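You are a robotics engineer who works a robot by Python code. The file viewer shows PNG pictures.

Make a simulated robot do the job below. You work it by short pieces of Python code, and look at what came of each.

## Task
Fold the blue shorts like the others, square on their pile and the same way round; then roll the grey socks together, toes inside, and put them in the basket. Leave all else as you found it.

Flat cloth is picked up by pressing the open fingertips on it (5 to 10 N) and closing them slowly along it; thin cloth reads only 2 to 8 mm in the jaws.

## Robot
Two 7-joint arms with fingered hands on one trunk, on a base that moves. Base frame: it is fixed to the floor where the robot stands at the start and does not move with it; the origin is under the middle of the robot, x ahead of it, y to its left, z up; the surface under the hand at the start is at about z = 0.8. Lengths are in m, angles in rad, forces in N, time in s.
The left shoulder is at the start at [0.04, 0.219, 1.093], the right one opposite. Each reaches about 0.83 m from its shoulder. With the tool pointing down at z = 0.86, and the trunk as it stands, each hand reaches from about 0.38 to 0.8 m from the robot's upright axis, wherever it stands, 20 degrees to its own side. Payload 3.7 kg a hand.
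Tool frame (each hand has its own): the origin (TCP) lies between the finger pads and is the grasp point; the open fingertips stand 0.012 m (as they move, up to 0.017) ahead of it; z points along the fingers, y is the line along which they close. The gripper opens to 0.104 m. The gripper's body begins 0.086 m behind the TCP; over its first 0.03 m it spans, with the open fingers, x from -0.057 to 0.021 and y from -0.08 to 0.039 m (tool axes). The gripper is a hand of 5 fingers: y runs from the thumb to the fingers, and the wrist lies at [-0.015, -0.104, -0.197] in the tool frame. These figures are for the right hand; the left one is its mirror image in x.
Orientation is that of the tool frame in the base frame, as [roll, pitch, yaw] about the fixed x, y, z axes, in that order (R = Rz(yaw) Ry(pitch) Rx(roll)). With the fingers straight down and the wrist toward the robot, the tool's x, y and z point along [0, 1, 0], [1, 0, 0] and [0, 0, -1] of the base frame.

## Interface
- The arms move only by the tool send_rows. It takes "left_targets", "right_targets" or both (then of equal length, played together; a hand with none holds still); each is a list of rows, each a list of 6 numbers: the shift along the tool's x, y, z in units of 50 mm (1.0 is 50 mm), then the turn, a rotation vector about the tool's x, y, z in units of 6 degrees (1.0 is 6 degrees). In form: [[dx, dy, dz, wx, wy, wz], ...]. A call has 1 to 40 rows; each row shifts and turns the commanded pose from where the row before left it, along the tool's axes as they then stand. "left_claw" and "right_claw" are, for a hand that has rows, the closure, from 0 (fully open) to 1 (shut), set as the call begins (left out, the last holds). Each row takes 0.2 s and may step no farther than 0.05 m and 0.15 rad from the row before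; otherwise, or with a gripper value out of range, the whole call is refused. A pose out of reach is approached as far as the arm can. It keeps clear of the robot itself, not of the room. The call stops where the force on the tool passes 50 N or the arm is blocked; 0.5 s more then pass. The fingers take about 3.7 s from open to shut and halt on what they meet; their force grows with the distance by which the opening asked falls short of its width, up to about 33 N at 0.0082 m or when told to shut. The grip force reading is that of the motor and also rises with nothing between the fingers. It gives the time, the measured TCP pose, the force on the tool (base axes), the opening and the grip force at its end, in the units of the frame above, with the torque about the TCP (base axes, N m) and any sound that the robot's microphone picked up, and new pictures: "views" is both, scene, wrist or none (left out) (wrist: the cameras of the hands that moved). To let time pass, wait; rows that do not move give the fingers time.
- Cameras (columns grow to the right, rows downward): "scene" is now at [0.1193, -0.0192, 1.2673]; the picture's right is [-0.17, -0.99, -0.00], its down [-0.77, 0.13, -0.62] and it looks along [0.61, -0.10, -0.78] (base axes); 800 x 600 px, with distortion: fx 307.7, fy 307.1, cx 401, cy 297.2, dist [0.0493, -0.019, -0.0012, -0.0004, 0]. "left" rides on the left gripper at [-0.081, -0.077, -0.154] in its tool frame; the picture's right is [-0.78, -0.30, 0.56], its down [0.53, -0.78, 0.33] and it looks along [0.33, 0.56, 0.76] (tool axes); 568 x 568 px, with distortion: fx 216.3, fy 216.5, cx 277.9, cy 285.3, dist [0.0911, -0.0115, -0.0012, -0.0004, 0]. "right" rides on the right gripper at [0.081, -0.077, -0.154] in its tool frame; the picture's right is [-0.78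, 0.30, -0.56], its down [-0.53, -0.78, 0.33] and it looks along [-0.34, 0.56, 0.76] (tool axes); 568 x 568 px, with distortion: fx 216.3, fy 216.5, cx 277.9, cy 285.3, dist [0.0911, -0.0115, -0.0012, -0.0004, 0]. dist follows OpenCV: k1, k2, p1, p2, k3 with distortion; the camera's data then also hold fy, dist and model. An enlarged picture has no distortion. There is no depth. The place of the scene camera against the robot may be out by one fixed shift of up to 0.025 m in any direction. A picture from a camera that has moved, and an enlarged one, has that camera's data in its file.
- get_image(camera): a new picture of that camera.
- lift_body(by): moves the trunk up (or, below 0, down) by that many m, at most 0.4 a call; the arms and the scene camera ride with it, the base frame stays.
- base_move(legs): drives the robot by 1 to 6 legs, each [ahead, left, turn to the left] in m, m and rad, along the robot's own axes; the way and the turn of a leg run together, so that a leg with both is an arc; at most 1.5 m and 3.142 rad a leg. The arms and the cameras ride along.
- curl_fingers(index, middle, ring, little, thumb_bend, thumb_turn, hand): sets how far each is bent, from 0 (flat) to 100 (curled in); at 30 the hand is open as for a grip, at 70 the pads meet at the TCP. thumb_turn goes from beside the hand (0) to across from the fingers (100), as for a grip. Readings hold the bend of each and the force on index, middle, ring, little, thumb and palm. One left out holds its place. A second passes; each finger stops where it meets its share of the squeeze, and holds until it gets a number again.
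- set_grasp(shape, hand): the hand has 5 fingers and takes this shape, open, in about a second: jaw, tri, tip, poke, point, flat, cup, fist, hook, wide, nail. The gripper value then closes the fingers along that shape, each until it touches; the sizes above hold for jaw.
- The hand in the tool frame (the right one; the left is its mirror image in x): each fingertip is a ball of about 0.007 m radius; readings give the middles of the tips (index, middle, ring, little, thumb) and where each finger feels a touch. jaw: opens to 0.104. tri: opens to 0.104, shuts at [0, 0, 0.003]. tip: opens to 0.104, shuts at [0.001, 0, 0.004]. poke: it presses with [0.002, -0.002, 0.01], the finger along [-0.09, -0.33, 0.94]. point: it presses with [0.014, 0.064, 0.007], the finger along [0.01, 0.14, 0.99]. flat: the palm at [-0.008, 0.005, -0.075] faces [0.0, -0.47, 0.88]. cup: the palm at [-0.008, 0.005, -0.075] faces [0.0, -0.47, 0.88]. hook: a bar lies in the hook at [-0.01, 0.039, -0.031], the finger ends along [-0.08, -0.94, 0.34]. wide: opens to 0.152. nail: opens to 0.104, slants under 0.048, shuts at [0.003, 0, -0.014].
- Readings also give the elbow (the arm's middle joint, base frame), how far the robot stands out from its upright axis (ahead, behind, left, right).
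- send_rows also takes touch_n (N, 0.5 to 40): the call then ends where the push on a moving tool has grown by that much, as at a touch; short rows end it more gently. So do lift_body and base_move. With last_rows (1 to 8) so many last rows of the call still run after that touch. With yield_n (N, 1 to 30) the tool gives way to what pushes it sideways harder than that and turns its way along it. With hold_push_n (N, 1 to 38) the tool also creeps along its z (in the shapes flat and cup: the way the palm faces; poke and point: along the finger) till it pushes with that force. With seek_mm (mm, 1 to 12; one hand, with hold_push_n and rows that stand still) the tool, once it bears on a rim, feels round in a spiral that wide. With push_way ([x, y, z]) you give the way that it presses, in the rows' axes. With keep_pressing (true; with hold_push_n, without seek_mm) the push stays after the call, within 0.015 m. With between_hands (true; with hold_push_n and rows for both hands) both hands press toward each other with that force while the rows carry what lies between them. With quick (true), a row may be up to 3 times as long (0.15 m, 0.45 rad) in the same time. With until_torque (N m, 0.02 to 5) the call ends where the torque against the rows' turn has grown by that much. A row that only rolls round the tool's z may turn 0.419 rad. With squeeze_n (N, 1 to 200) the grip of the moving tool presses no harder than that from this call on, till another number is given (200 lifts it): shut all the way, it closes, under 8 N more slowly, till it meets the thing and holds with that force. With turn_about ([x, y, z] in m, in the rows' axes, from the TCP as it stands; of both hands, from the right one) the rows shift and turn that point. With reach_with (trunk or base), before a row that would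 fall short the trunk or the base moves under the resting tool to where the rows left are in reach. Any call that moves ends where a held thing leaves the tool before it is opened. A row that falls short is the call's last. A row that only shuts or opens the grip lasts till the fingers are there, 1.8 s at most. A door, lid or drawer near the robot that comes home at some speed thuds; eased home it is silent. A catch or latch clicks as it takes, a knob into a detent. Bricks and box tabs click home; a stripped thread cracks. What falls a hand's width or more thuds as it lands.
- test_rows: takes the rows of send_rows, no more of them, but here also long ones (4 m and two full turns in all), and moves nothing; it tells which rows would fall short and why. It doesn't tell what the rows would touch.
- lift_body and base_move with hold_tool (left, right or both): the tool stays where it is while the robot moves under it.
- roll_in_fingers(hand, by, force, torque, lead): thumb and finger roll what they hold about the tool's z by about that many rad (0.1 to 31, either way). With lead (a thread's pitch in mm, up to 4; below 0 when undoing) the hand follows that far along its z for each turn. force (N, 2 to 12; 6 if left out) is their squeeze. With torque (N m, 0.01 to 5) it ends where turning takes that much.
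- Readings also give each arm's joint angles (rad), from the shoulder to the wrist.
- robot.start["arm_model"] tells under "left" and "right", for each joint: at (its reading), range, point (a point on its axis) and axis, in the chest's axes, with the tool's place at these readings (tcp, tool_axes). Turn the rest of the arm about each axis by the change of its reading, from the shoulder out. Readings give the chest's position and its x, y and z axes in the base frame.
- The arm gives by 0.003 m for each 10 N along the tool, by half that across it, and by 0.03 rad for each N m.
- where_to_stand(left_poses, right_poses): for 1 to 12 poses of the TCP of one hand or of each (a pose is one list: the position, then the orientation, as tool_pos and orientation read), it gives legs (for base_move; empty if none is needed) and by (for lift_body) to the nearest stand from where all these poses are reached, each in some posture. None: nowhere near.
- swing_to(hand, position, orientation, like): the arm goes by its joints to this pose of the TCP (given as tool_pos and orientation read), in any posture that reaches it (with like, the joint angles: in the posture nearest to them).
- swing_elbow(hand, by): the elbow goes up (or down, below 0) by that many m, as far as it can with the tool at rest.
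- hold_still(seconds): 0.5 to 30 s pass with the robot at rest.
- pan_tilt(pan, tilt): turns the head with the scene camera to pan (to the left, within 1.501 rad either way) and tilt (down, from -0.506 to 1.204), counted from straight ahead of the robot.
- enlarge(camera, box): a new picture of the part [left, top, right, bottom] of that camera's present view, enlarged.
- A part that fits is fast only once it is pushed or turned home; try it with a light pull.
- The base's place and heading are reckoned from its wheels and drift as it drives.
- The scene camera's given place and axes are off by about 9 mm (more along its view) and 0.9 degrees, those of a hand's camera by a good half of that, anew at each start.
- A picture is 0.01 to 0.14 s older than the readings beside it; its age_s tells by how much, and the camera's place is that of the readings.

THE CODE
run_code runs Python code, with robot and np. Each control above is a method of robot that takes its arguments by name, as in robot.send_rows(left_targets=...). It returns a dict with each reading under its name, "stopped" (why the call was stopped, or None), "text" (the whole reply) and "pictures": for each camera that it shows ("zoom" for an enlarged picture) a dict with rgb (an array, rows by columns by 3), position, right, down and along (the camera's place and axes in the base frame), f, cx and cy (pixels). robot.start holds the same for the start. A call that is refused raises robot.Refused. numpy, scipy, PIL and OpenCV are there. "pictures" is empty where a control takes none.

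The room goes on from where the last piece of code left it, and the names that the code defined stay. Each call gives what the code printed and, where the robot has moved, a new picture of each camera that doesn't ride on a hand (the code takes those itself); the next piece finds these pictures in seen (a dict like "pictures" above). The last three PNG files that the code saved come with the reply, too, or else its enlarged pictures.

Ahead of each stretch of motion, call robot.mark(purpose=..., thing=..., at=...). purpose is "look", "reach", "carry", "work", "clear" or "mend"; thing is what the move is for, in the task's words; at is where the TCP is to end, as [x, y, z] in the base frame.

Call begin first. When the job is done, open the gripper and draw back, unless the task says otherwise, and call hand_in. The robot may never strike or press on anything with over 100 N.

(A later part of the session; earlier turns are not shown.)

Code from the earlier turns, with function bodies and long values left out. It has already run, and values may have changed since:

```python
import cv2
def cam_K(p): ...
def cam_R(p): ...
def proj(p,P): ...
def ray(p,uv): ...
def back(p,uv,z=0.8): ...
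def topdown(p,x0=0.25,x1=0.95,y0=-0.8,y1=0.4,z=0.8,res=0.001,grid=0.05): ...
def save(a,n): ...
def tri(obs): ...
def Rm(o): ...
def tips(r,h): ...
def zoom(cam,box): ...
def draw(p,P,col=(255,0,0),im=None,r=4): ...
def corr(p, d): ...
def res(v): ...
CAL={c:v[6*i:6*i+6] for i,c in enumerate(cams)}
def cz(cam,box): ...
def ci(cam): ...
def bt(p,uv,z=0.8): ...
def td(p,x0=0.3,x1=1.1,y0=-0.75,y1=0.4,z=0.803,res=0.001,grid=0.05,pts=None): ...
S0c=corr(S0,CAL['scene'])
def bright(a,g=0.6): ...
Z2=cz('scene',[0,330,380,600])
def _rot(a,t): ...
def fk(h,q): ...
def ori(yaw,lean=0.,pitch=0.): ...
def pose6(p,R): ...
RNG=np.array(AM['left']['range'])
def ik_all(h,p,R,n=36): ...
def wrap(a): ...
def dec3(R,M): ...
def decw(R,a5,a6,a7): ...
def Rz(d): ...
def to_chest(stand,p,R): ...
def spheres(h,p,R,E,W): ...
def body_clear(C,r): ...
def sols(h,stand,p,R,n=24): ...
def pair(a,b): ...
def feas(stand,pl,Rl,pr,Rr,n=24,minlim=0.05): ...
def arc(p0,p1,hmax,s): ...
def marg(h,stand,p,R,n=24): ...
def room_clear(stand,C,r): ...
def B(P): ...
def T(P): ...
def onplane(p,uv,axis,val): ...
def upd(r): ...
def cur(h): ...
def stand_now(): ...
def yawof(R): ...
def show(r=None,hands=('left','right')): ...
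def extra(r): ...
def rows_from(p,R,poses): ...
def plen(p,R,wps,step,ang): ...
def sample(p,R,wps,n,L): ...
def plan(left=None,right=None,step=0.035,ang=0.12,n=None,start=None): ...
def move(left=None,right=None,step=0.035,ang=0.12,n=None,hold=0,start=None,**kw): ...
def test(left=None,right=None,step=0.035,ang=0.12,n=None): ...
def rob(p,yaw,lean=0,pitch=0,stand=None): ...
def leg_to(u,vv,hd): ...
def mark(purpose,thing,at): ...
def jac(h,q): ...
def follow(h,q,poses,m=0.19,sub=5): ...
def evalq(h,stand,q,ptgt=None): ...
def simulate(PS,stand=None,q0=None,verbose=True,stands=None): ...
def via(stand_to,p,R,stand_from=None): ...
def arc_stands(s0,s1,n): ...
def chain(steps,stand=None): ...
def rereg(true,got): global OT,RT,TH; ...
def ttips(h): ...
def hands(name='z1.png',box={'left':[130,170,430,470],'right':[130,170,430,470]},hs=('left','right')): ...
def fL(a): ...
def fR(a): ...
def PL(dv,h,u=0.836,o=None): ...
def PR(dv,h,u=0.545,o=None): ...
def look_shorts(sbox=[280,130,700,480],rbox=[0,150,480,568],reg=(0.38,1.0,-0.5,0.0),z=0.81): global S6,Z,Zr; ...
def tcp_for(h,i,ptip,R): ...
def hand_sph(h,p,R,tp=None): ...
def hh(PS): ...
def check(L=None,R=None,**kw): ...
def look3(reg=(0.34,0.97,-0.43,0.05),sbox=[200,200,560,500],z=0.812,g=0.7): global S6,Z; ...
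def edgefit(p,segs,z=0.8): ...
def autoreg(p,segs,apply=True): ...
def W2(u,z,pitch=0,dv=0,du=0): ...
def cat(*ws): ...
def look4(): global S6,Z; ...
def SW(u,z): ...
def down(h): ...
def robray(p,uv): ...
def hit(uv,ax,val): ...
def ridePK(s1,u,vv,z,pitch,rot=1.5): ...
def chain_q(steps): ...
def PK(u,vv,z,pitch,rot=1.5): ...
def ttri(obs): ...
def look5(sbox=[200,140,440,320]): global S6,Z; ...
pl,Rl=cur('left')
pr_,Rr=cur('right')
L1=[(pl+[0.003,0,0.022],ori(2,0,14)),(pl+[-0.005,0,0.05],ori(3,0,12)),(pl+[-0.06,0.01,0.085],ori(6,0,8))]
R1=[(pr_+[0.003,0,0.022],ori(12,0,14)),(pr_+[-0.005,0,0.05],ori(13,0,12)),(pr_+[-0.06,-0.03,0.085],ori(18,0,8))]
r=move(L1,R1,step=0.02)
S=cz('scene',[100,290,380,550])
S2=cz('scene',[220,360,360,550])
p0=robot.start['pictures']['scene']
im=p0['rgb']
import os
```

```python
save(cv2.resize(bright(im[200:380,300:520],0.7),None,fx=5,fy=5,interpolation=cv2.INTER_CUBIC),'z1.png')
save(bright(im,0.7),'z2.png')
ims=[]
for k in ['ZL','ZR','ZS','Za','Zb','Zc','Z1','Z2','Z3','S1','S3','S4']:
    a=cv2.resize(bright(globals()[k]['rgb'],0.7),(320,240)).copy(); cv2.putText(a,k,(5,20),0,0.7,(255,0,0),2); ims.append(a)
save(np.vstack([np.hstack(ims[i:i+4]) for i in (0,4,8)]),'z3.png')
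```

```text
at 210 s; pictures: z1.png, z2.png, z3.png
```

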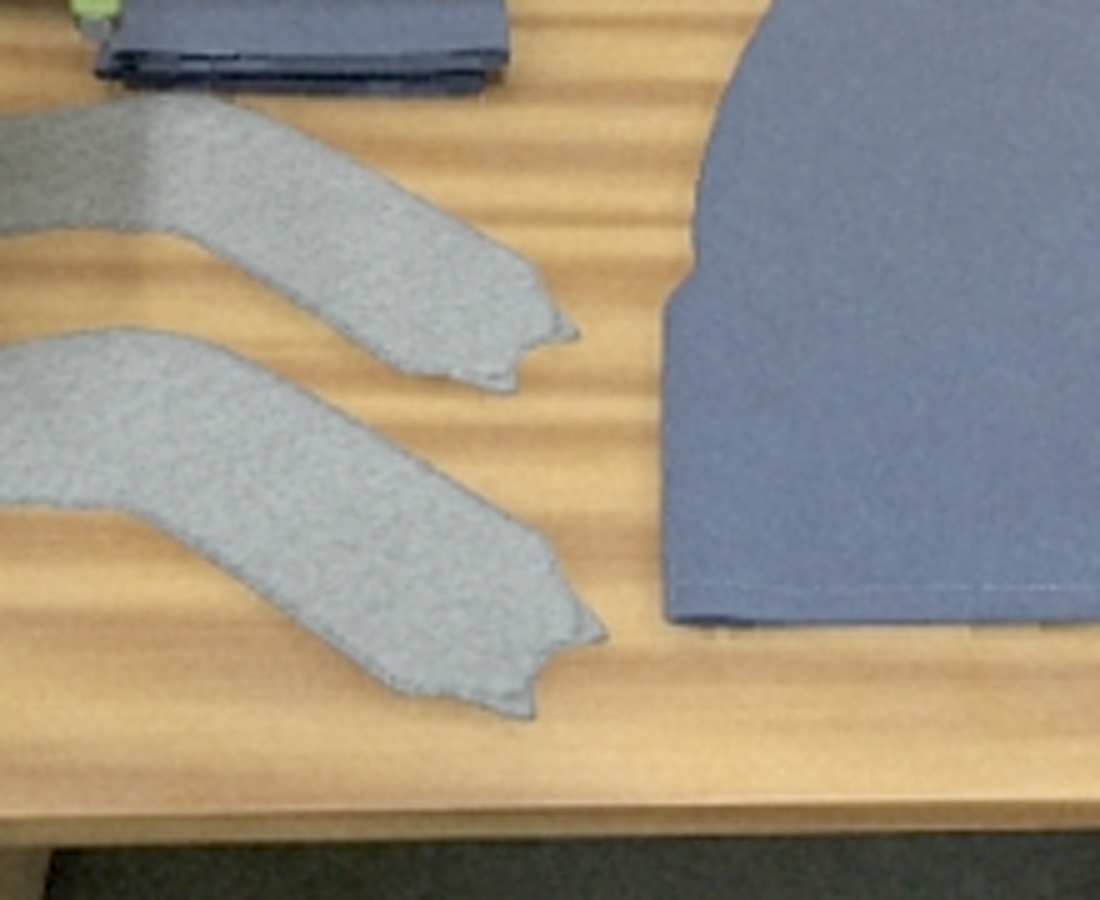

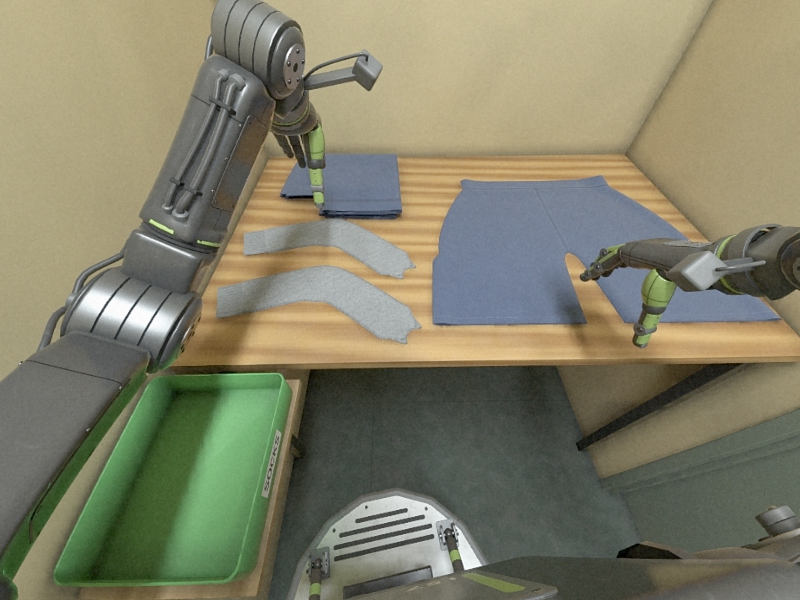

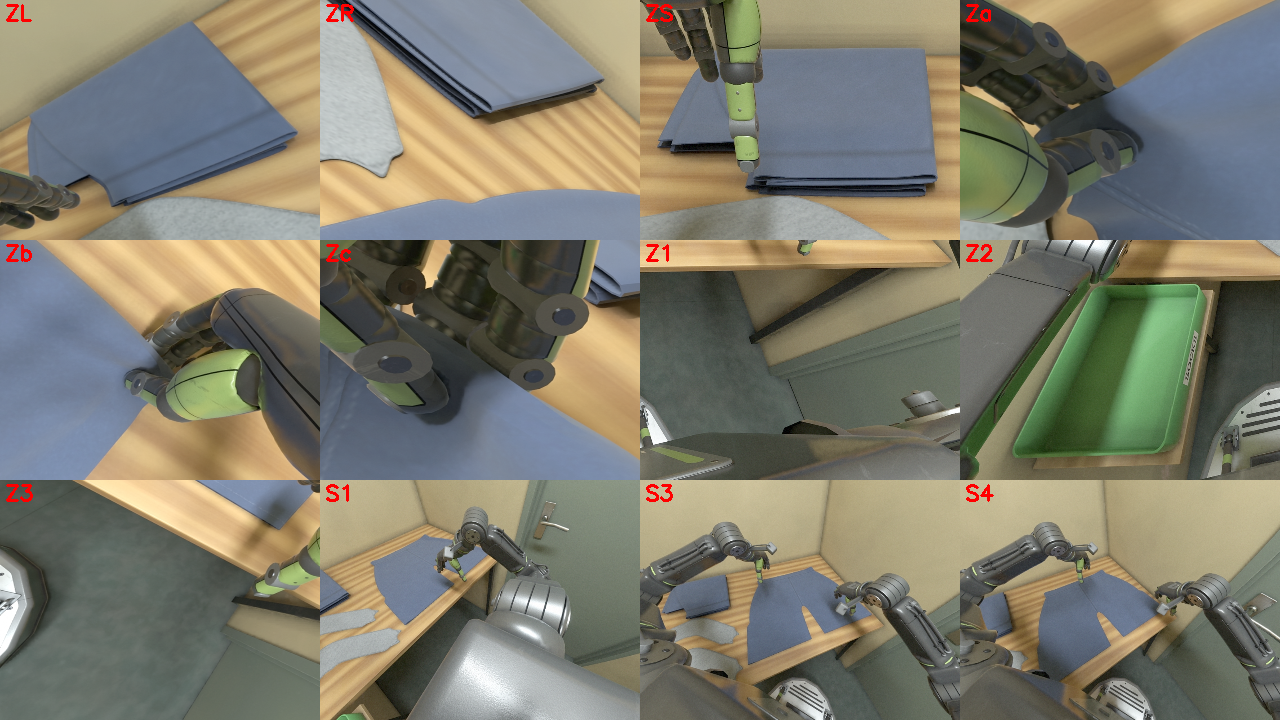

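```python
import itertools,io,contextlib
A=lambda *a: np.array(a,float)
def seq_transfer(st):
    Lg=ori(10,-8,0); Rg=ori(45,0,0)
    return [('ride',st),
     ('move',[(A(0.645,0.28,0.85),Lg),(A(0.645,0.28,0.81),Lg)],[(A(0.591,-0.022,0.85),Rg),(A(0.591,-0.022,0.81),Rg)]),
     ('move',[(A(0.665,0.284,0.81),Lg),(A(0.63,0.284,0.89),ori(10,-8,8)),(A(0.55,0.284,0.89),ori(10,-8,12)),(A(0.502,0.284,0.815),ori(10,-8,12))],
             [(A(0.605,-0.008,0.81),Rg),(A(0.57,-0.005,0.89),ori(42,0,8)),(A(0.49,0.01,0.89),ori(38,0,12)),(A(0.438,0.019,0.815),ori(35,0,12))])]
res=[]
for u,v_,hd in itertools.product([0.0,0.06],[-0.24,-0.18,-0.12],[5,15,25]):
    try:
        o=chain_q(seq_transfer((u,v_,hd,1.185))); print(u,v_,hd,o)
    except Exception as e: print(u,v_,hd,e)
```

```text
0.0 -0.24 5 {'Lroom': [0.113, 0.031, -0.328], 'Rroom': [0.12, 0.116, 0.014], 'body': -0.058, 'lim': 0.0, 'err': 1.098, 'q4': (np.float64(0.03), np.float64(1.32))}
0.0 -0.24 15 {'Lroom': [0.102, 0.046, -0.105], 'Rroom': [0.122, 0.118, 0.105], 'body': -0.058, 'lim': 0.0, 'err': 1.383, 'q4': (np.float64(1.32), np.float64(1.48))}
0.0 -0.24 25 {'Lroom': [0.028, -0.319, 0.034], 'Rroom': [0.124, 0.118, 0.105], 'body': -0.057, 'lim': 0.0, 'err': 1.268, 'q4': (np.float64(1.11), np.float64(1.63))}
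0.0 -0.18 5 {'Lroom': [0.108, 0.031, 0.027], 'Rroom': [0.12, 0.118, 0.105], 'body': 0.064, 'lim': 0.24, 'err': 0.0, 'q4': (np.float64(1.63), np.float64(1.55))}
0.0 -0.18 15 {'Lroom': [0.066, 0.032, -0.242], 'Rroom': [0.122, 0.118, 0.105], 'body': -0.048, 'lim': 0.0, 'err': 1.354, 'q4': (np.float64(1.49), np.float64(1.7))}
0.0 -0.18 25 {'Lroom': [-0.032, -0.332, -0.018], 'Rroom': [0.123, 0.118, 0.105], 'body': -0.044, 'lim': 0.0, 'err': 1.215, 'q4': (np.float64(1.29), np.float64(1.84))}
0.0 -0.12 5 {'Lroom': [0.085, 0.031, 0.018], 'Rroom': [0.12, 0.118, 0.105], 'body': 0.086, 'lim': 0.47, 'err': 0.0, 'q4': (np.float64(1.75), np.float64(1.74))}
0.0 -0.12 15 {'Lroom': [0.006, 0.016, -0.353], 'Rroom': [0.122, 0.118, 0.105], 'body': -0.049, 'lim': 0.0, 'err': 1.312, 'q4': (np.float64(1.59), np.float64(1.87))}
0.0 -0.12 25 {'Lroom': [-0.092, -0.281, -0.315], 'Rroom': [0.123, 0.118, 0.105], 'body': 0.049, 'lim': 0.0, 'err': 1.359, 'q4': (np.float64(0.03), np.float64(2.0))}
0.06 -0.24 5 {'Lroom': [0.111, 0.031, 0.027], 'Rroom': [0.115, 0.118, 0.105], 'body': 0.048, 'lim': 0.18, 'err': 0.0, 'q4': (np.float64(1.68), np.float64(1.48))}
0.06 -0.24 15 {'Lroom': [0.102, 0.031, 0.028], 'Rroom': [0.117, 0.118, 0.105], 'body': 0.059, 'lim': 0.42, 'err': 0.004, 'q4': (np.float64(1.55), np.float64(1.61))}
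0.06 -0.24 25 {'Lroom': [0.028, 0.028, -0.201], 'Rroom': [0.119, 0.118, 0.102], 'body': -0.052, 'lim': 0.0, 'err': 1.307, 'q4': (np.float64(1.39), np.float64(1.74))}
0.06 -0.18 5 {'Lroom': [0.108, 0.031, 0.027], 'Rroom': [0.115, 0.118, 0.097], 'body': 0.058, 'lim': 0.4, 'err': 0.0, 'q4': (np.float64(1.83), np.float64(1.71))}
0.06 -0.18 15 {'Lroom': [0.066, 0.031, 0.027], 'Rroom': [0.117, 0.118, 0.095], 'body': 0.08, 'lim': 0.6, 'err': 0.0, 'q4': (np.float64(1.71), np.float64(1.83))}
0.06 -0.18 25 {'Lroom': [-0.032, -0.011, -0.289], 'Rroom': [0.118, 0.118, 0.095], 'body': -0.134, 'lim': 0.0, 'err': 1.327, 'q4': (np.float64(0.03), np.float64(1.95))}
0.06 -0.12 5 {'Lroom': [0.085, 0.031, 0.008], 'Rroom': [0.115, 0.118, 0.09], 'body': 0.082, 'lim': 0.59, 'err': 0.0, 'q4': (np.float64(1.95), np.float64(1.9))}
0.06 -0.12 15 {'Lroom': [0.006, 0.014, 0.025], 'Rroom': [0.117, 0.118, 0.09], 'body': 0.094, 'lim': 0.58, 'err': 0.0, 'q4': (np.float64(1.82), np.float64(2.01))}
0.06 -0.12 25 {'Lroom': [-0.092, -0.061, 0.027], 'Rroom': [0.118, 0.118, 0.095], 'body': 0.079, 'lim': 0.33, 'err': 0.0, 'q4': (np.float64(1.67), np.float64(2.12))}
at 210 s; pictures: none, as the robot has not moved
```

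```python
print(RNG)
st=(0.06,-0.18,15,1.185)
steps=seq_transfer(st)+[
 ('move',[(A(0.47,0.27,0.88),ori(10,-8,10)),(A(0.36,0.22,0.92),ori(10,0,10))],[(A(0.43,-0.02,0.815),ori(45,0,10)),(A(0.43,-0.02,0.81),ori(45,0,10))]),
 ('move',None,[(A(0.47,0.02,0.86),ori(45,0,-10)),(A(0.51,0.06,0.82),ori(45,0,-30))]),
 ('move',None,[(A(0.50,0.05,0.815),ori(60,0,20))]),
 ('move',None,[(A(0.53,0.11,0.87),ori(80,0,-10)),(A(0.54,0.17,0.83),ori(95,0,-40))]),
 ('move',None,[(A(0.54,0.14,0.82),ori(100,0,25))]),
 ('move',None,[(A(0.55,0.12,0.87),ori(100,0,-10)),(A(0.55,0.14,0.83),ori(100,0,-45))]),
 ('move',[(A(0.28,0.24,0.90),ori(15,0,0)),(A(0.27,0.25,0.73),ori(15,0,0))],None)]
c,q=chain(steps)
Sb=cz('scene',[0,500,220,600]); save(bright(Sb['rgb'],0.7),'z1.png'); save(bright(Z2['rgb'],0.7),'z2.png')
```

```text
[[-1.1519  2.9671]
 [-0.4014  2.5656]
 [-2.5656  2.5656]
 [ 0.0349  2.5133]
 [-2.8623  2.8623]
 [-2.0071  2.0071]
 [-3.002   3.002 ]]
ride
  sim left  room 0.066 body 0.114 lim 0.67 err 0.000 E [0.266 0.187 1.013] q [ 0.91  0.27 -0.25  1.17  0.37 -1.25  0.05]
  sim right room 0.117 body 0.116 lim 0.61 err 0.000 E [ 0.453 -0.348  1.086] q [ 1.22  0.21 -1.22  1.29  0.55 -1.22  0.92]
  sim pair 0.061
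move
  sim left  room 0.031 body 0.109 lim 0.67 err 0.000 E [0.259 0.181 1.001] q [ 0.87  0.26 -0.32  0.84  0.3  -1.01 -0.05]
  sim right room 0.118 body 0.113 lim 0.66 err 0.000 E [ 0.43  -0.382  1.03 ] q [ 1.02  0.3  -1.33  1.38  0.69 -0.98  0.62]
  sim pair 0.097
move
  sim left  room 0.027 body 0.110 lim 0.63 err 0.000 E [0.079 0.214 0.92 ] q [ 0.23  0.52 -0.11  1.71  0.37 -1.01  0.05]
  sim right room 0.095 body 0.080 lim 0.60 err 0.000 E [ 0.386 -0.363  0.97 ] q [ 0.81  0.2  -1.48  1.83  0.02 -1.37  1.25]
  sim pair 0.109
move
  sim left  room 0.034 body 0.136 lim 0.58 err 0.000 E [-0.019  0.223  0.93 ] q [-0.12  0.62  0.24  2.39  0.62 -1.42  0.23]
  sim right room 0.101 body 0.096 lim 0.70 err 0.000 E [ 0.396 -0.416  0.984] q [ 0.83  0.38 -1.5   1.96  0.13 -1.21  1.13]
  sim pair 0.134
move
  sim left  room 0.067 body 0.153 lim 0.58 err 0.000 E [-0.019  0.223  0.93 ] q [-0.12  0.62  0.24  2.39  0.62 -1.42  0.23]
  sim right room 0.132 body 0.066 lim 0.13 err 0.000 E [ 0.4   -0.206  1.084] q [ 1.21 -0.27 -1.4   0.66  1.1  -1.35  0.41]
  sim pair 0.076
move
  sim left  room 0.067 body 0.153 lim 0.58 err 0.000 E [-0.019  0.223  0.93 ] q [-0.12  0.62  0.24  2.39  0.62 -1.42  0.23]
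  sim right room 0.090 body 0.076 lim 0.26 err 0.000 E [ 0.411 -0.392  1.001] q [ 0.92  0.31 -1.47  1.62  0.24 -0.69  0.88]
  sim pair 0.087
move
  sim left  room 0.067 body 0.153 lim 0.58 err 0.000 E [-0.019  0.223  0.93 ] q [-0.12  0.62  0.24  2.39  0.62 -1.42  0.23]
  sim right room 0.060 body 0.060 lim 0.00 err 0.348 E [ 0.381 -0.172  1.107] q [ 1.28 -0.4  -1.41  0.03  1.23 -1.61 -0.71]
  sim pair 0.114
move
  sim left  room 0.067 body 0.153 lim 0.58 err 0.000 E [-0.019  0.223  0.93 ] q [-0.12  0.62  0.24  2.39  0.62 -1.42  0.23]
  sim right room -0.008 body 0.052 lim 0.00 err 0.419 E [ 0.373 -0.174  1.084] q [ 1.2  -0.4  -1.48  0.03  2.67 -1.67 -2.15]
  sim pair 0.066
move
  sim left  room 0.067 body 0.153 lim 0.58 err 0.000 E [-0.019  0.223  0.93 ] q [-0.12  0.62  0.24  2.39  0.62 -1.42  0.23]
  sim right room 0.099 body 0.054 lim 0.00 err 0.377 E [ 0.426 -0.254  1.083] q [ 1.24 -0.1  -1.61  0.33  1.14 -1.8  -0.64]
  sim pair 0.086
move
  sim left  room 0.053 body 0.114 lim 0.49 err 0.000 E [-0.112  0.141  0.923] q [-0.5   0.42  0.3   2.07  0.53 -1.   -0.05]
  sim right room 0.099 body 0.082 lim 0.21 err 0.000 E [ 0.426 -0.254  1.083] q [ 1.24 -0.1  -1.61  0.33  1.14 -1.8  -0.64]
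  sim pair 0.331
at 210 s; pictures: z1.png, z2.png
```

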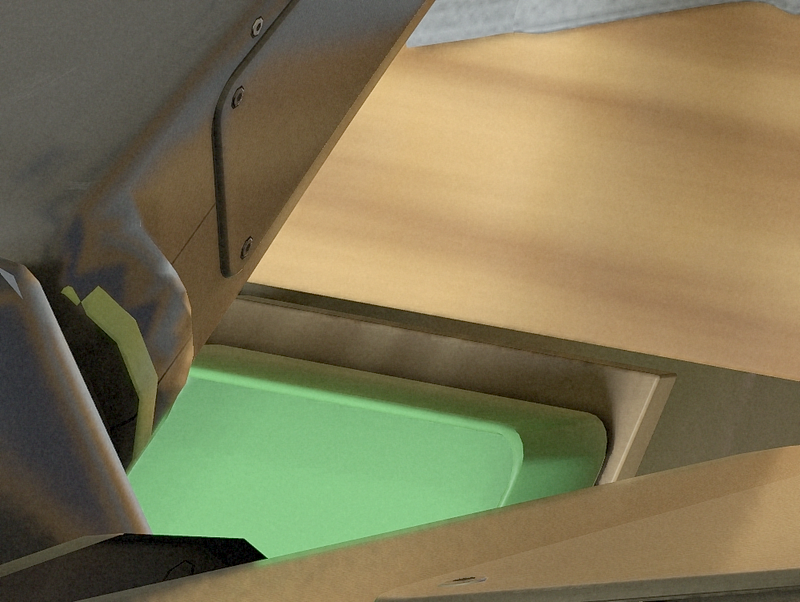

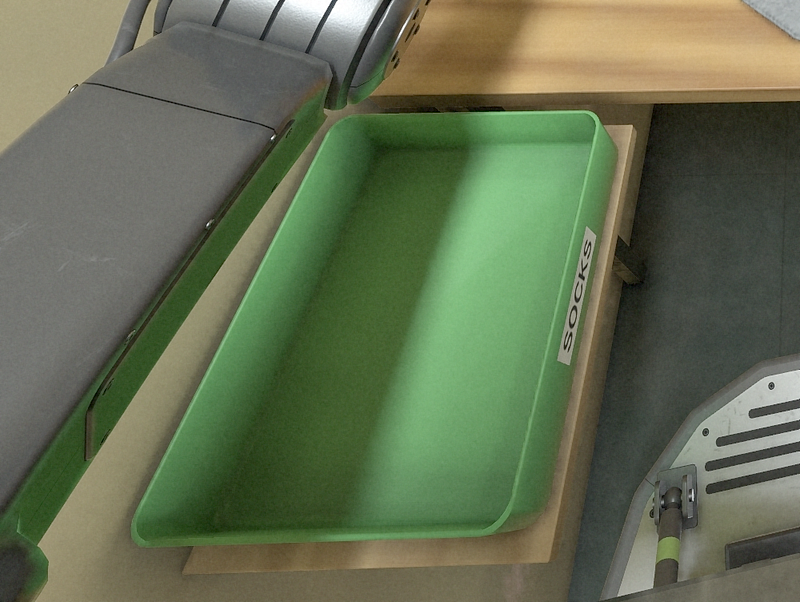

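```python
print({k:(v if k!='rgb' else v.shape) for k,v in Z2.items()}); print({k:(v if k!='rgb' else v.shape) for k,v in S0c.items()})
Z2c=corr(Z2,CAL['scene'])
print(ttri([(Sb,(672,375)),(Z2c,(633,125))]), ttri([(Sb,(518,437)),(Z2c,(596,114))]))
print([bt(Z2c,uv,0.8).round(3) for uv in [(400,97),(700,90)]])
```

```text
{'position': array([ 0.1242, -0.0366,  1.2759]), 'right': array([-0.1701, -0.9854,  0.007 ]), 'down': array([-0.7707,  0.1286, -0.6241]), 'along': array([ 0.6141, -0.1115, -0.7812]), 'f': 642.1, 'cx': 842.3, 'cy': -46.2, 'age_s': 0.116, 'rgb': (602, 800, 3)}
{'position': array([ 0.1242, -0.0366,  1.2759]), 'right': array([-0.1701, -0.9854,  0.007 ]), 'down': array([-0.7707,  0.1286, -0.6241]), 'along': array([ 0.6141, -0.1115, -0.7812]), 'f': 307.7, 'cx': 401.0, 'cy': 297.2, 'fy': 307.1, 'dist': array([ 0.0493, -0.019 , -0.0012, -0.0004,  0.    ]), 'model': 'radial', 'age_s': 0.116, 'rgb': (600, 800, 3)}
(array([0.3587, 0.1259, 0.7927]), [0.0047, 0.0047]) (array([0.3419, 0.1374, 0.8526]), [0.0071, 0.0071])
[array([[0.381, 0.312, 0.8  ]]), array([[0.383, 0.07 , 0.8  ]])]
at 210 s; pictures: none, as the robot has not moved
```

```python
print(ttri([(Sb,(672,375)),(Z2,(633,125))]), ttri([(Sb,(518,437)),(Z2,(596,114))]))
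print([bt(Z2,uv,0.8).round(3) for uv in [(400,97),(700,90)]], [bt(Sb,uv,0.8).round(3) for uv in [(250,284),(790,378)]])
for z in (0.80,0.83,0.85):
    print(z,[bt(Z2,uv,z).round(3)[0,:2] for uv in [(333,116),(598,112),(505,535),(130,545)]])
print(T(Sb['position']),T(Z2['position']))
```

```text
(array([0.3564, 0.1488, 0.7607]), [0.0012, 0.0012]) (array([0.3386, 0.16  , 0.825 ]), [0.0018, 0.0018])
[array([[0.367, 0.328, 0.8  ]]), array([[0.368, 0.088, 0.8  ]])] [array([[0.366, 0.318, 0.8  ]]), array([[0.366, 0.079, 0.8  ]])]
0.8 [array([0.352, 0.373]), array([0.351, 0.167]), array([0.102, 0.164]), array([0.103, 0.366])]
0.83 [array([0.338, 0.349]), array([0.337, 0.155]), array([0.104, 0.153]), array([0.105, 0.342])]
0.85 [array([0.328, 0.332]), array([0.327, 0.147]), array([0.105, 0.145]), array([0.106, 0.326])]
[ 0.4278 -0.1632  1.3632] [ 0.1276 -0.0181  1.2759]
at 210 s; pictures: none, as the robot has not moved
```

```python
_room0=room_clear
def basket_clear(Cw,r):
    q=np.abs(Cw-np.array([0.222,0.255,0.70]))-np.array([0.12,0.10,0.128])
    return (np.linalg.norm(np.maximum(q,0),axis=1)+np.minimum(q.max(1),0)-r)
def room_clear(stand,C,r):
    Cw=C@Rz(stand[2]).T+np.array([stand[0],stand[1],stand[3]]); rr=r.copy(); rr[1:4]+=0.015
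    return min(_room0(stand,C,r),basket_clear(Cw[:8],rr[:8]).min())
def seq_roll(st,d):
    d=A(*d,0)
    return seq_transfer(st)+[
 ('move',[(A(0.502,0.284,0.815)+d,ori(10,-4,12))],[(A(0.44,-0.008,0.815)+d,ori(45,0,12))]),
 ('move',None,[(A(0.43,-0.02,0.81)+d,ori(45,0,5))]),
 ('move',None,[(A(0.47,0.02,0.86)+d,ori(45,0,-10)),(A(0.50,0.05,0.82)+d,ori(45,0,-30))]),
 ('move',None,[(A(0.48,0.03,0.815)+d,ori(50,0,20))]),
 ('move',[(A(0.48,0.29,0.88)+d,ori(0,0,10)),(A(0.46,0.18,0.95),ori(-10,0,10))],[(A(0.50,0.06,0.87)+d,ori(55,0,-10)),(A(0.53,0.10,0.83)+d,ori(60,0,-40))]),
 ('move',None,[(A(0.54,0.12,0.82)+d,ori(90,0,25))]),
 ('move',None,[(A(0.55,0.10,0.87)+d,ori(100,0,-10)),(A(0.55,0.13,0.83)+d,ori(100,0,-45))]),
 ('move',[(A(0.53,0.05,0.92),ori(-55,0,0)),(A(0.55,0.13,0.82)+d,ori(-77,0,0))],[(A(0.55,0.08,0.90)+d,ori(90,0,-10)),(A(0.55,-0.33,0.95),ori(50,0,0))]),
 ('move',[(A(0.50,0.0,0.92),ori(-60,0,0)),(A(0.27,0.23,0.92),ori(5,0,0)),(A(0.24,0.25,0.79),ori(10,0,0))],None)]
for st,d in [((0.06,-0.18,15,1.20),(0.07,-0.20)),((0.06,-0.18,15,1.20),(0.05,-0.24))]:
    print('=====',st,d); c,q=chain(seq_roll(st,d))
```

```text
===== (0.06, -0.18, 15, 1.2) (0.07, -0.2)
ride
  sim left  room 0.066 body 0.112 lim 0.67 err 0.000 E [0.262 0.185 1.023] q [ 0.89  0.27 -0.25  1.16  0.37 -1.21  0.04]
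  sim right room 0.117 body 0.114 lim 0.61 err 0.000 E [ 0.451 -0.348  1.094] q [ 1.2   0.21 -1.23  1.28  0.54 -1.19  0.93]
  sim pair 0.061
move
  sim left  room 0.031 body 0.107 lim 0.66 err 0.000 E [0.26  0.178 1.014] q [ 0.86  0.25 -0.32  0.8   0.3  -0.96 -0.06]
  sim right room 0.118 body 0.111 lim 0.66 err 0.000 E [ 0.427 -0.38   1.04 ] q [ 1.01  0.29 -1.35  1.35  0.68 -0.94  0.63]
  sim pair 0.097
move
  sim left  room 0.027 body 0.109 lim 0.62 err 0.000 E [0.077 0.211 0.933] q [ 0.21  0.51 -0.12  1.67  0.36 -0.97  0.05]
  sim right room 0.103 body 0.076 lim 0.60 err 0.000 E [ 0.379 -0.365  0.978] q [ 0.77  0.2  -1.48  1.8  -0.01 -1.33  1.25]
  sim pair 0.109
move
  sim left  room 0.007 body 0.036 lim 0.49 err 0.000 E [0.15  0.094 0.906] q [ 0.32  0.09 -0.36  1.64 -0.1  -1.11  0.29]
  sim right room 0.069 body 0.096 lim 0.72 err 0.000 E [ 0.356 -0.591  1.077] q [ 0.84  1.   -1.49  2.07  0.2  -0.69  1.06]
  sim pair 0.113
move
  sim left  room 0.024 body 0.036 lim 0.49 err 0.000 E [0.15  0.094 0.906] q [ 0.32  0.09 -0.36  1.64 -0.1  -1.11  0.29]
  sim right room 0.070 body 0.155 lim 1.01 err 0.000 E [ 0.365 -0.589  1.089] q [ 0.92  1.   -1.55  2.08  0.39 -0.76  0.96]
  sim pair 0.147
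move
  sim left  room 0.024 body 0.036 lim 0.49 err 0.000 E [0.15  0.094 0.906] q [ 0.32  0.09 -0.36  1.64 -0.1  -1.11  0.29]
  sim right room 0.096 body 0.139 lim 0.77 err 0.000 E [ 0.457 -0.409  1.112] q [ 1.27  0.41 -1.6   1.28  1.3  -1.24  0.4 ]
  sim pair 0.027
move
  sim left  room 0.024 body 0.036 lim 0.49 err 0.000 E [0.15  0.094 0.906] q [ 0.32  0.09 -0.36  1.64 -0.1  -1.11  0.29]
  sim right room 0.090 body 0.148 lim 0.87 err 0.000 E [ 0.359 -0.57   1.051] q [ 0.76  0.9  -1.37  1.89  0.17 -0.49  0.96]
  sim pair 0.035
move
  sim left  room 0.017 body 0.041 lim 0.51 err 0.000 E [0.1   0.216 0.94 ] q [ 0.3   0.5   0.01  2.08  0.75 -1.49 -0.1 ]
  sim right room 0.102 body 0.095 lim 0.38 err 0.000 E [ 0.444 -0.275  1.125] q [ 1.33 -0.02 -1.7   0.59  1.53 -1.36 -0.15]
  sim pair 0.083
move
  sim left  room 0.037 body 0.127 lim 0.51 err 0.000 E [0.1   0.216 0.94 ] q [ 0.3   0.5   0.01  2.08  0.75 -1.49 -0.1 ]
  sim right room 0.084 body 0.107 lim 0.49 err 0.000 E [ 0.408 -0.444  1.021] q [ 0.87  0.47 -1.09  1.07  2.05 -0.81 -1.36]
  sim pair 0.181
move
  sim left  room 0.037 body 0.127 lim 0.51 err 0.000 E [0.1   0.216 0.94 ] q [ 0.3   0.5   0.01  2.08  0.75 -1.49 -0.1 ]
  sim right room 0.113 body 0.060 lim 0.01 err 0.015 E [ 0.381 -0.173  1.12 ] q [ 1.29 -0.39 -1.64  0.03  1.41 -1.39 -1.03]
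  sim pair 0.161
move
  sim left  room 0.042 body 0.071 lim 0.27 err 0.000 E [0.321 0.065 1.054] q [ 1.03 -0.13 -0.58  0.52  1.05 -1.31 -1.32]
  sim right room 0.013 body 0.061 lim 0.00 err 0.136 E [ 0.324 -0.647  1.22 ] q [ 1.87  1.32 -2.1   2.07  1.4  -0.68  0.19]
  sim pair 0.072
move
  sim left  room 0.039 body 0.071 lim 0.36 err 0.000 E [-0.119  0.108  0.933] q [-0.53  0.3   0.51  2.22  0.69 -1.2  -0.3 ]
  sim right room 0.013 body 0.210 lim 0.46 err 0.000 E [ 0.324 -0.647  1.22 ] q [ 1.87  1.32 -2.1   2.07  1.4  -0.68  0.19]
  sim pair 0.203
===== (0.06, -0.18, 15, 1.2) (0.05, -0.24)
ride
  sim left  room 0.066 body 0.112 lim 0.67 err 0.000 E [0.262 0.185 1.023] q [ 0.89  0.27 -0.25  1.16  0.37 -1.21  0.04]
  sim right room 0.117 body 0.114 lim 0.61 err 0.000 E [ 0.451 -0.348  1.094] q [ 1.2   0.21 -1.23  1.28  0.54 -1.19  0.93]
  sim pair 0.061
move
  sim left  room 0.031 body 0.107 lim 0.66 err 0.000 E [0.26  0.178 1.014] q [ 0.86  0.25 -0.32  0.8   0.3  -0.96 -0.06]
  sim right room 0.118 body 0.111 lim 0.66 err 0.000 E [ 0.427 -0.38   1.04 ] q [ 1.01  0.29 -1.35  1.35  0.68 -0.94  0.63]
  sim pair 0.097
move
  sim left  room 0.027 body 0.109 lim 0.62 err 0.000 E [0.077 0.211 0.933] q [ 0.21  0.51 -0.12  1.67  0.36 -0.97  0.05]
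  sim right room 0.103 body 0.076 lim 0.60 err 0.000 E [ 0.379 -0.365  0.978] q [ 0.77  0.2  -1.48  1.8  -0.01 -1.33  1.25]
  sim pair 0.109
move
  sim left  room 0.004 body 0.022 lim 0.43 err 0.000 E [0.135 0.07  0.898] q [ 0.26  0.03 -0.41  1.72 -0.2  -1.16  0.33]
  sim right room 0.037 body 0.095 lim 0.71 err 0.000 E [ 0.33  -0.623  1.097] q [ 0.79  1.14 -1.5   2.15  0.12 -0.62  1.11]
  sim pair 0.113
move
  sim left  room 0.035 body 0.022 lim 0.43 err 0.000 E [0.135 0.07  0.898] q [ 0.26  0.03 -0.41  1.72 -0.2  -1.16  0.33]
  sim right room 0.038 body 0.127 lim 0.99 err 0.000 E [ 0.338 -0.62   1.107] q [ 0.88  1.14 -1.57  2.16  0.33 -0.69  0.98]
  sim pair 0.147
move
  sim left  room 0.035 body 0.022 lim 0.43 err 0.000 E [0.135 0.07  0.898] q [ 0.26  0.03 -0.41  1.72 -0.2  -1.16  0.33]
  sim right room 0.061 body 0.155 lim 0.78 err 0.000 E [ 0.451 -0.454  1.116] q [ 1.27  0.55 -1.63  1.47  1.28 -1.22  0.45]
  sim pair 0.027
move
  sim left  room 0.035 body 0.022 lim 0.43 err 0.000 E [0.135 0.07  0.898] q [ 0.26  0.03 -0.41  1.72 -0.2  -1.16  0.33]
  sim right room 0.057 body 0.158 lim 0.88 err 0.000 E [ 0.335 -0.603  1.067] q [ 0.69  1.03 -1.35  1.98  0.09 -0.43  1.02]
  sim pair 0.035
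move
  sim left  room 0.011 body 0.026 lim 0.45 err 0.000 E [0.105 0.207 0.936] q [ 0.31  0.46  0.03  2.08  0.73 -1.52 -0.13]
  sim right room 0.067 body 0.119 lim 0.60 err 0.000 E [ 0.461 -0.342  1.131] q [ 1.36  0.2  -1.73  0.97  1.51 -1.34  0.01]
  sim pair 0.085
move
  sim left  room 0.033 body 0.120 lim 0.49 err 0.000 E [0.105 0.207 0.936] q [ 0.31  0.46  0.03  2.08  0.73 -1.52 -0.13]
  sim right room 0.084 body 0.128 lim 0.68 err 0.000 E [ 0.395 -0.49   1.026] q [ 0.83  0.62 -1.12  1.23  2.11 -0.77 -1.36]
  sim pair 0.215
move
  sim left  room 0.033 body 0.120 lim 0.49 err 0.000 E [0.105 0.207 0.936] q [ 0.31  0.46  0.03  2.08  0.73 -1.52 -0.13]
  sim right room 0.113 body 0.096 lim 0.38 err 0.000 E [ 0.444 -0.275  1.128] q [ 1.35 -0.02 -1.77  0.73  1.47 -1.39 -0.68]
  sim pair 0.189
move
  sim left  room 0.039 body 0.058 lim 0.26 err 0.000 E [0.304 0.057 1.024] q [ 0.92 -0.14 -0.6   0.75  0.98 -1.33 -1.17]
  sim right room 0.009 body 0.107 lim 0.48 err 0.000 E [ 0.317 -0.651  1.18 ] q [ 1.31  1.35 -1.47  2.07  1.36 -0.83  0.15]
  sim pair 0.108
move
  sim left  room 0.034 body 0.061 lim 0.33 err 0.000 E [-0.111  0.098  0.926] q [-0.51  0.26  0.54  2.22  0.69 -1.23 -0.34]
  sim right room 0.009 body 0.211 lim 1.10 err 0.000 E [ 0.317 -0.651  1.18 ] q [ 1.31  1.35 -1.47  2.07  1.36 -0.83  0.15]
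  sim pair 0.171
at 210 s; pictures: none, as the robot has not moved
```

```python
def seq2(st,st2):
    Lg=ori(12,-8,0); Rg=ori(45,0,0)
    pre=[(A(0.64,0.24,0.93),ori(12,-8,3))],[(A(0.585,-0.03,0.93),ori(45,0,3))]
    s=seq_transfer(st)
    return [('move',[via(st,*pre[0][0])],[via(st,*pre[1][0])])]+s+[
 ('move',None,[(A(0.44,-0.008,0.815),ori(45,0,10))]),
 ('move',[(A(0.48,0.27,0.88),ori(12,-8,10)),(A(0.30,0.23,1.0),ori(30,0,0))],[(A(0.43,-0.02,0.81),ori(45,0,5))]),
 ('move',None,[(A(0.47,0.02,0.86),ori(45,0,-10)),(A(0.50,0.05,0.82),ori(45,0,-30))]),
 ('move',None,[(A(0.48,0.03,0.815),ori(50,0,20))]),
 ('move',None,[(A(0.50,0.06,0.87),ori(55,0,-10)),(A(0.53,0.10,0.83),ori(60,0,-40))]),
 ('move',None,[(A(0.54,0.12,0.82),ori(90,0,25))]),
 ('move',None,[(A(0.56,0.04,0.87),ori(100,0,-10)),(A(0.555,0.07,0.83),ori(100,0,-45))]),
 ('move',None,[(A(0.555,0.05,0.82),ori(100,0,25))]),
 ('move',[(A(0.12,0.22,1.05),ori(60,0,0))],[(A(0.555,0.05,0.92),ori(95,0,0))]),
 ('ride',st2),
 ('move',None,[(A(0.27,0.23,0.92),ori(80,0,0)),(A(0.26,0.24,0.79),ori(80,0,0))])]
for st,st2 in [((0.12,-0.175,30,1.20),(0.10,-0.20,55,1.20)),((0.14,-0.19,35,1.20),(0.12,-0.21,58,1.20))]:
    print('=====',st); c,q=chain(seq2(st,st2))
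```

```text
0.25 -1.36  0.07]
  sim right room 0.119 body 0.125 lim 0.64 err 0.000 E [ 0.624 -0.53   1.07 ] q [ 1.05  0.74 -1.18  2.09  0.68 -1.37  0.98]
  sim pair 0.068
ride
  sim left  room 0.072 body 0.082 lim 0.48 err 0.000 E [0.258 0.178 1.015] q [ 0.89  0.08 -0.47  1.23  0.25 -1.32  0.07]
  sim right room 0.141 body 0.171 lim 0.64 err 0.000 E [ 0.548 -0.41   1.079] q [ 1.02  0.74 -1.2   2.07  0.64 -1.34  0.98]
  sim pair 0.110
move
  sim left  room 0.031 body 0.080 lim 0.46 err 0.000 E [0.261 0.173 1.014] q [ 0.89  0.06 -0.47  0.79  0.31 -0.96 -0.08]
  sim right room 0.118 body 0.155 lim 0.72 err 0.000 E [ 0.527 -0.399  1.034] q [ 0.86  0.66 -1.3   1.82  0.47 -1.11  0.98]
  sim pair 0.127
move
  sim left  room 0.026 body 0.082 lim 0.42 err 0.000 E [0.081 0.193 0.926] q [ 0.32  0.4  -0.33  1.67  0.37 -0.98 -0.04]
  sim right room 0.090 body 0.071 lim 0.35 err 0.000 E [ 0.474 -0.33   0.965] q [ 0.67  0.36 -1.52  2.05 -0.15 -1.62  1.44]
  sim pair 0.109
move
  sim left  room 0.026 body 0.103 lim 0.80 err 0.000 E [0.081 0.193 0.926] q [ 0.32  0.4  -0.33  1.67  0.37 -0.98 -0.04]
  sim right room 0.100 body 0.070 lim 0.47 err 0.000 E [ 0.494 -0.373  0.986] q [ 0.71  0.52 -1.54  2.16 -0.07 -1.44  1.36]
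  sim pair 0.120
move
  sim left  room -0.005 body 0.105 lim 0.16 err 0.005 E [-0.011  0.295  1.024] q [ 0.34  0.92 -0.13  2.51  0.83 -1.82  0.8 ]
  sim right room 0.109 body 0.070 lim 0.53 err 0.000 E [ 0.495 -0.374  0.987] q [ 0.71  0.53 -1.52  2.18  0.03 -1.48  1.34]
  sim pair 0.140
move
  sim left  room -0.005 body 0.152 lim 0.19 err 0.000 E [-0.011  0.295  1.024] q [ 0.34  0.92 -0.13  2.51  0.83 -1.82  0.8 ]
  sim right room 0.130 body 0.099 lim 0.43 err 0.000 E [ 0.516 -0.248  1.036] q [ 1.    0.2  -1.27  1.41  0.9  -1.55  0.84]
  sim pair 0.123
move
  sim left  room -0.005 body 0.152 lim 0.19 err 0.000 E [-0.011  0.295  1.024] q [ 0.34  0.92 -0.13  2.51  0.83 -1.82  0.8 ]
  sim right room 0.090 body 0.092 lim 0.50 err 0.000 E [ 0.488 -0.381  0.981] q [ 0.67  0.54 -1.47  2.03 -0.22 -1.18  1.31]
  sim pair 0.144
move
  sim left  room -0.005 body 0.152 lim 0.19 err 0.000 E [-0.011  0.295  1.024] q [ 0.34  0.92 -0.13  2.51  0.83 -1.82  0.8 ]
  sim right room 0.124 body 0.076 lim 0.27 err 0.000 E [ 0.483 -0.146  1.087] q [ 1.18 -0.13 -1.31  0.71  1.11 -1.52  0.29]
  sim pair 0.125
move
  sim left  room -0.005 body 0.152 lim 0.19 err 0.000 E [-0.011  0.295  1.024] q [ 0.34  0.92 -0.13  2.51  0.83 -1.82  0.8 ]
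  sim right room 0.084 body 0.083 lim 0.36 err 0.000 E [ 0.516 -0.344  1.01 ] q [ 0.83  0.47 -1.3   1.48  1.15 -0.35 -0.24]
  sim pair 0.133
move
  sim left  room -0.005 body 0.152 lim 0.19 err 0.000 E [-0.011  0.295  1.024] q [ 0.34  0.92 -0.13  2.51  0.83 -1.82  0.8 ]
  sim right room 0.113 body 0.081 lim 0.26 err 0.000 E [ 0.489 -0.14   1.111] q [ 1.28 -0.14 -1.62  0.7   1.34 -1.48 -0.35]
  sim pair 0.156
move
  sim left  room -0.005 body 0.152 lim 0.19 err 0.000 E [-0.011  0.295  1.024] q [ 0.34  0.92 -0.13  2.51  0.83 -1.82  0.8 ]
  sim right room 0.084 body 0.093 lim 0.39 err 0.000 E [ 0.511 -0.397  1.011] q [ 0.75  0.62 -1.16  1.5   1.77 -0.53 -0.97]
  sim pair 0.171
move
  sim left  room -0.012 body 0.163 lim 0.07 err 0.090 E [-0.19   0.209  1.071] q [-0.75  0.93  1.44  2.51  1.37 -1.94  1.11]
  sim right room 0.110 body 0.153 lim 0.97 err 0.000 E [ 0.566 -0.346  1.108] q [ 1.21  0.57 -1.35  1.67  1.33 -0.98 -0.08]
  sim pair 0.326
ride
  sim left  room -0.009 body 0.205 lim 0.18 err 0.100 E [-0.356 -0.009  1.093] q [-0.93  0.91  1.58  2.51  1.38 -1.82  1.1 ]
  sim right room 0.118 body 0.156 lim 0.97 err 0.000 E [ 0.576 -0.166  1.108] q [ 1.21  0.57 -1.35  1.67  1.33 -0.98 -0.08]
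  sim pair 0.427
move
  sim left  room 0.086 body 0.205 lim 0.19 err 0.000 E [-0.356 -0.009  1.093] q [-0.93  0.91  1.58  2.51  1.38 -1.82  1.1 ]
  sim right room 0.070 body 0.079 lim 0.48 err 0.000 E [ 0.455 -0.078  1.025] q [ 0.98  0.07 -1.56  1.47  0.41 -1.15  1.14]
  sim pair 0.247
===== (0.14, -0.19, 35, 1.2)
move
  sim left  room 0.090 body 0.080 lim 0.43 err 0.000 E [0.554 0.107 1.01 ] q [ 0.93  0.03 -0.49  1.2   0.28 -1.34  0.03]
  sim right room 0.116 body 0.125 lim 0.57 err 0.000 E [ 0.615 -0.544  1.07 ] q [ 1.02  0.79 -1.17  2.18  0.64 -1.44  1.08]
  sim pair 0.065
ride
  sim left  room 0.072 body 0.078 lim 0.43 err 0.000 E [0.258 0.163 1.019] q [ 0.91  0.03 -0.5   1.19  0.27 -1.3   0.03]
  sim right room 0.128 body 0.176 lim 0.57 err 0.000 E [ 0.584 -0.404  1.079] q [ 0.99  0.79 -1.19  2.16  0.6  -1.41  1.09]
  sim pair 0.110
move
  sim left  room 0.031 body 0.076 lim 0.40 err 0.000 E [0.266 0.157 1.023] q [ 0.92  0.   -0.49  0.72  0.34 -0.92 -0.15]
  sim right room 0.118 body 0.161 lim 0.65 err 0.000 E [ 0.562 -0.397  1.034] q [ 0.82  0.72 -1.3   1.91  0.41 -1.17  1.09]
  sim pair 0.127
move
  sim left  room 0.027 body 0.079 lim 0.35 err 0.000 E [0.086 0.173 0.928] q [ 0.37  0.37 -0.36  1.62  0.42 -0.97 -0.12]
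  sim right room 0.088 body 0.061 lim 0.25 err 0.000 E [ 0.503 -0.31   0.963] q [ 0.67  0.35 -1.54  2.07 -0.17 -1.71  1.52]
  sim pair 0.109
move
  sim left  room 0.027 body 0.097 lim 0.77 err 0.000 E [0.086 0.173 0.928] q [ 0.37  0.37 -0.36  1.62  0.42 -0.97 -0.12]
  sim right room 0.097 body 0.058 lim 0.37 err 0.000 E [ 0.527 -0.352  0.983] q [ 0.7   0.51 -1.57  2.19 -0.11 -1.55  1.44]
  sim pair 0.120
move
  sim left  room 0.028 body 0.099 lim 0.17 err 0.000 E [-0.013  0.262  1.011] q [ 0.37  0.85 -0.13  2.48  0.83 -1.82  0.68]
  sim right room 0.108 body 0.058 lim 0.44 err 0.000 E [ 0.527 -0.353  0.983] q [ 0.7   0.51 -1.55  2.2  -0.01 -1.57  1.42]
  sim pair 0.140
move
  sim left  room 0.028 body 0.152 lim 0.19 err 0.000 E [-0.013  0.262  1.011] q [ 0.37  0.85 -0.13  2.48  0.83 -1.82  0.68]
  sim right room 0.126 body 0.099 lim 0.37 err 0.000 E [ 0.544 -0.247  1.028] q [ 0.96  0.25 -1.24  1.49  0.87 -1.59  0.93]
  sim pair 0.124
move
  sim left  room 0.028 body 0.152 lim 0.19 err 0.000 E [-0.013  0.262  1.011] q [ 0.37  0.85 -0.13  2.48  0.83 -1.82  0.68]
  sim right room 0.090 body 0.080 lim 0.46 err 0.000 E [ 0.523 -0.365  0.98 ] q [ 0.66  0.54 -1.5   2.06 -0.27 -1.29  1.38]
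  sim pair 0.141
move
  sim left  room 0.028 body 0.152 lim 0.19 err 0.000 E [-0.013  0.262  1.011] q [ 0.37  0.85 -0.13  2.48  0.83 -1.82  0.68]
  sim right room 0.121 body 0.084 lim 0.37 err 0.000 E [ 0.517 -0.155  1.076] q [ 1.14 -0.03 -1.28  0.87  1.08 -1.56  0.41]
  sim pair 0.123
move
  sim left  room 0.028 body 0.152 lim 0.19 err 0.000 E [-0.013  0.262  1.011] q [ 0.37  0.85 -0.13  2.48  0.83 -1.82  0.68]
  sim right room 0.084 body 0.090 lim 0.45 err 0.000 E [ 0.546 -0.347  1.005] q [ 0.78  0.53 -1.27  1.58  0.85 -0.36  0.07]
  sim pair 0.132
move
  sim left  room 0.028 body 0.152 lim 0.19 err 0.000 E [-0.013  0.262  1.011] q [ 0.37  0.85 -0.13  2.48  0.83 -1.82  0.68]
  sim right room 0.113 body 0.091 lim 0.37 err 0.000 E [ 0.527 -0.147  1.11 ] q [ 1.28 -0.03 -1.62  0.86  1.35 -1.49 -0.21]
  sim pair 0.154
move
  sim left  room 0.028 body 0.152 lim 0.19 err 0.000 E [-0.013  0.262  1.011] q [ 0.37  0.85 -0.13  2.48  0.83 -1.82  0.68]
  sim right room 0.084 body 0.103 lim 0.48 err 0.000 E [ 0.557 -0.403  1.029] q [ 0.78  0.73 -1.27  1.62  1.7  -0.37 -0.81]
  sim pair 0.169
move
  sim left  room 0.006 body 0.154 lim 0.10 err 0.076 E [-0.189  0.185  1.069] q [-0.65  0.98  1.3   2.51  1.31 -1.91  1.02]
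  sim right room 0.110 body 0.165 lim 1.05 err 0.000 E [ 0.601 -0.345  1.113] q [ 1.21  0.64 -1.37  1.78  1.25 -0.96  0.07]
  sim pair 0.323
ride
  sim left  room 0.008 body 0.213 lim 0.19 err 0.082 E [-0.34  -0.009  1.088] q [-0.81  0.99  1.41  2.51  1.32 -1.82  1.03]
  sim right room 0.133 body 0.165 lim 1.05 err 0.000 E [ 0.605 -0.173  1.113] q [ 1.21  0.64 -1.37  1.78  1.25 -0.96  0.07]
  sim pair 0.404
move
  sim left  room 0.093 body 0.213 lim 0.19 err 0.000 E [-0.34  -0.009  1.088] q [-0.81  0.99  1.41  2.51  1.32 -1.82  1.03]
  sim right room 0.070 body 0.078 lim 0.47 err 0.000 E [ 0.466 -0.067  1.027] q [ 0.99  0.06 -1.57  1.46  0.4  -1.18  1.19]
  sim pair 0.216
at 210 s; pictures: none, as the robot has not moved
```

```python
st=(0.125,-0.19,31,1.21)
preL=(A(0.64,0.24,0.905),ori(12,-8,3)); preR=(A(0.585,-0.03,0.905),ori(45,0,3))
L1=[via(st,*preL)]; R1=[via(st,*preR)]
print(L1[0][0],R1[0][0])
L1=[(L1[0][0]+[0,0,0.005],L1[0][1])]; R1=[(R1[0][0]+[0,0,0.005],R1[0][1])]
c,q=chain([('move',L1,R1),('ride',st)])
test(L1,R1)
print(leg_to(*st[:3]))
for s_ in arc_stands(stand_now(),st,6): print(np.round(s_,3), via(stand_now(),*L1[0],stand_from=s_)[0].round(3))
```

```text
[0.9289 0.0562 0.905 ] [ 0.7828 -0.1774  0.905 ]
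move
  sim left  room 0.091 body 0.083 lim 0.48 err 0.000 E [0.545 0.121 1.001] q [ 0.89  0.08 -0.46  1.2   0.26 -1.3   0.04]
  sim right room 0.119 body 0.124 lim 0.65 err 0.000 E [ 0.624 -0.523  1.06 ] q [ 1.02  0.71 -1.21  2.06  0.61 -1.35  1.01]
  sim pair 0.068
ride
  sim left  room 0.072 body 0.080 lim 0.48 err 0.000 E [0.252 0.163 1.018] q [ 0.86  0.08 -0.47  1.17  0.25 -1.24  0.04]
  sim right room 0.148 body 0.166 lim 0.66 err 0.000 E [ 0.552 -0.412  1.075] q [ 0.97  0.71 -1.24  2.03  0.56 -1.3   1.02]
  sim pair 0.110
6 rows: every row is in reach
left fingertips at the last pose, as now bent (base frame): [[0.956, -0.095, 0.906], [0.961, -0.079, 0.909], [0.965, -0.064, 0.915], [0.97, -0.052, 0.929], [0.899, -0.071, 0.905]]
right fingertips at the last pose, as now bent (base frame): [[0.777, -0.276, 0.907], [0.781, -0.293, 0.907], [0.786, -0.309, 0.911], [0.791, -0.323, 0.923], [0.718, -0.299, 0.904]]
[-0.16920981291202047, 0.03841557934460336, 0.3579563403692594]
[ 0.267 -0.166 13.909  1.189] [0.886 0.094 0.91 ]
[ 0.238 -0.167 17.327  1.193] [0.84  0.129 0.91 ]
[ 0.209 -0.17  20.745  1.197] [0.793 0.161 0.91 ]
[ 0.181 -0.175 24.164  1.202] [0.743 0.19  0.91 ]
[ 0.153 -0.182 27.582  1.206] [0.692 0.217 0.91 ]
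[ 0.125 -0.19  31.     1.21 ] [0.64 0.24 0.91]
at 210 s; pictures: scene
```

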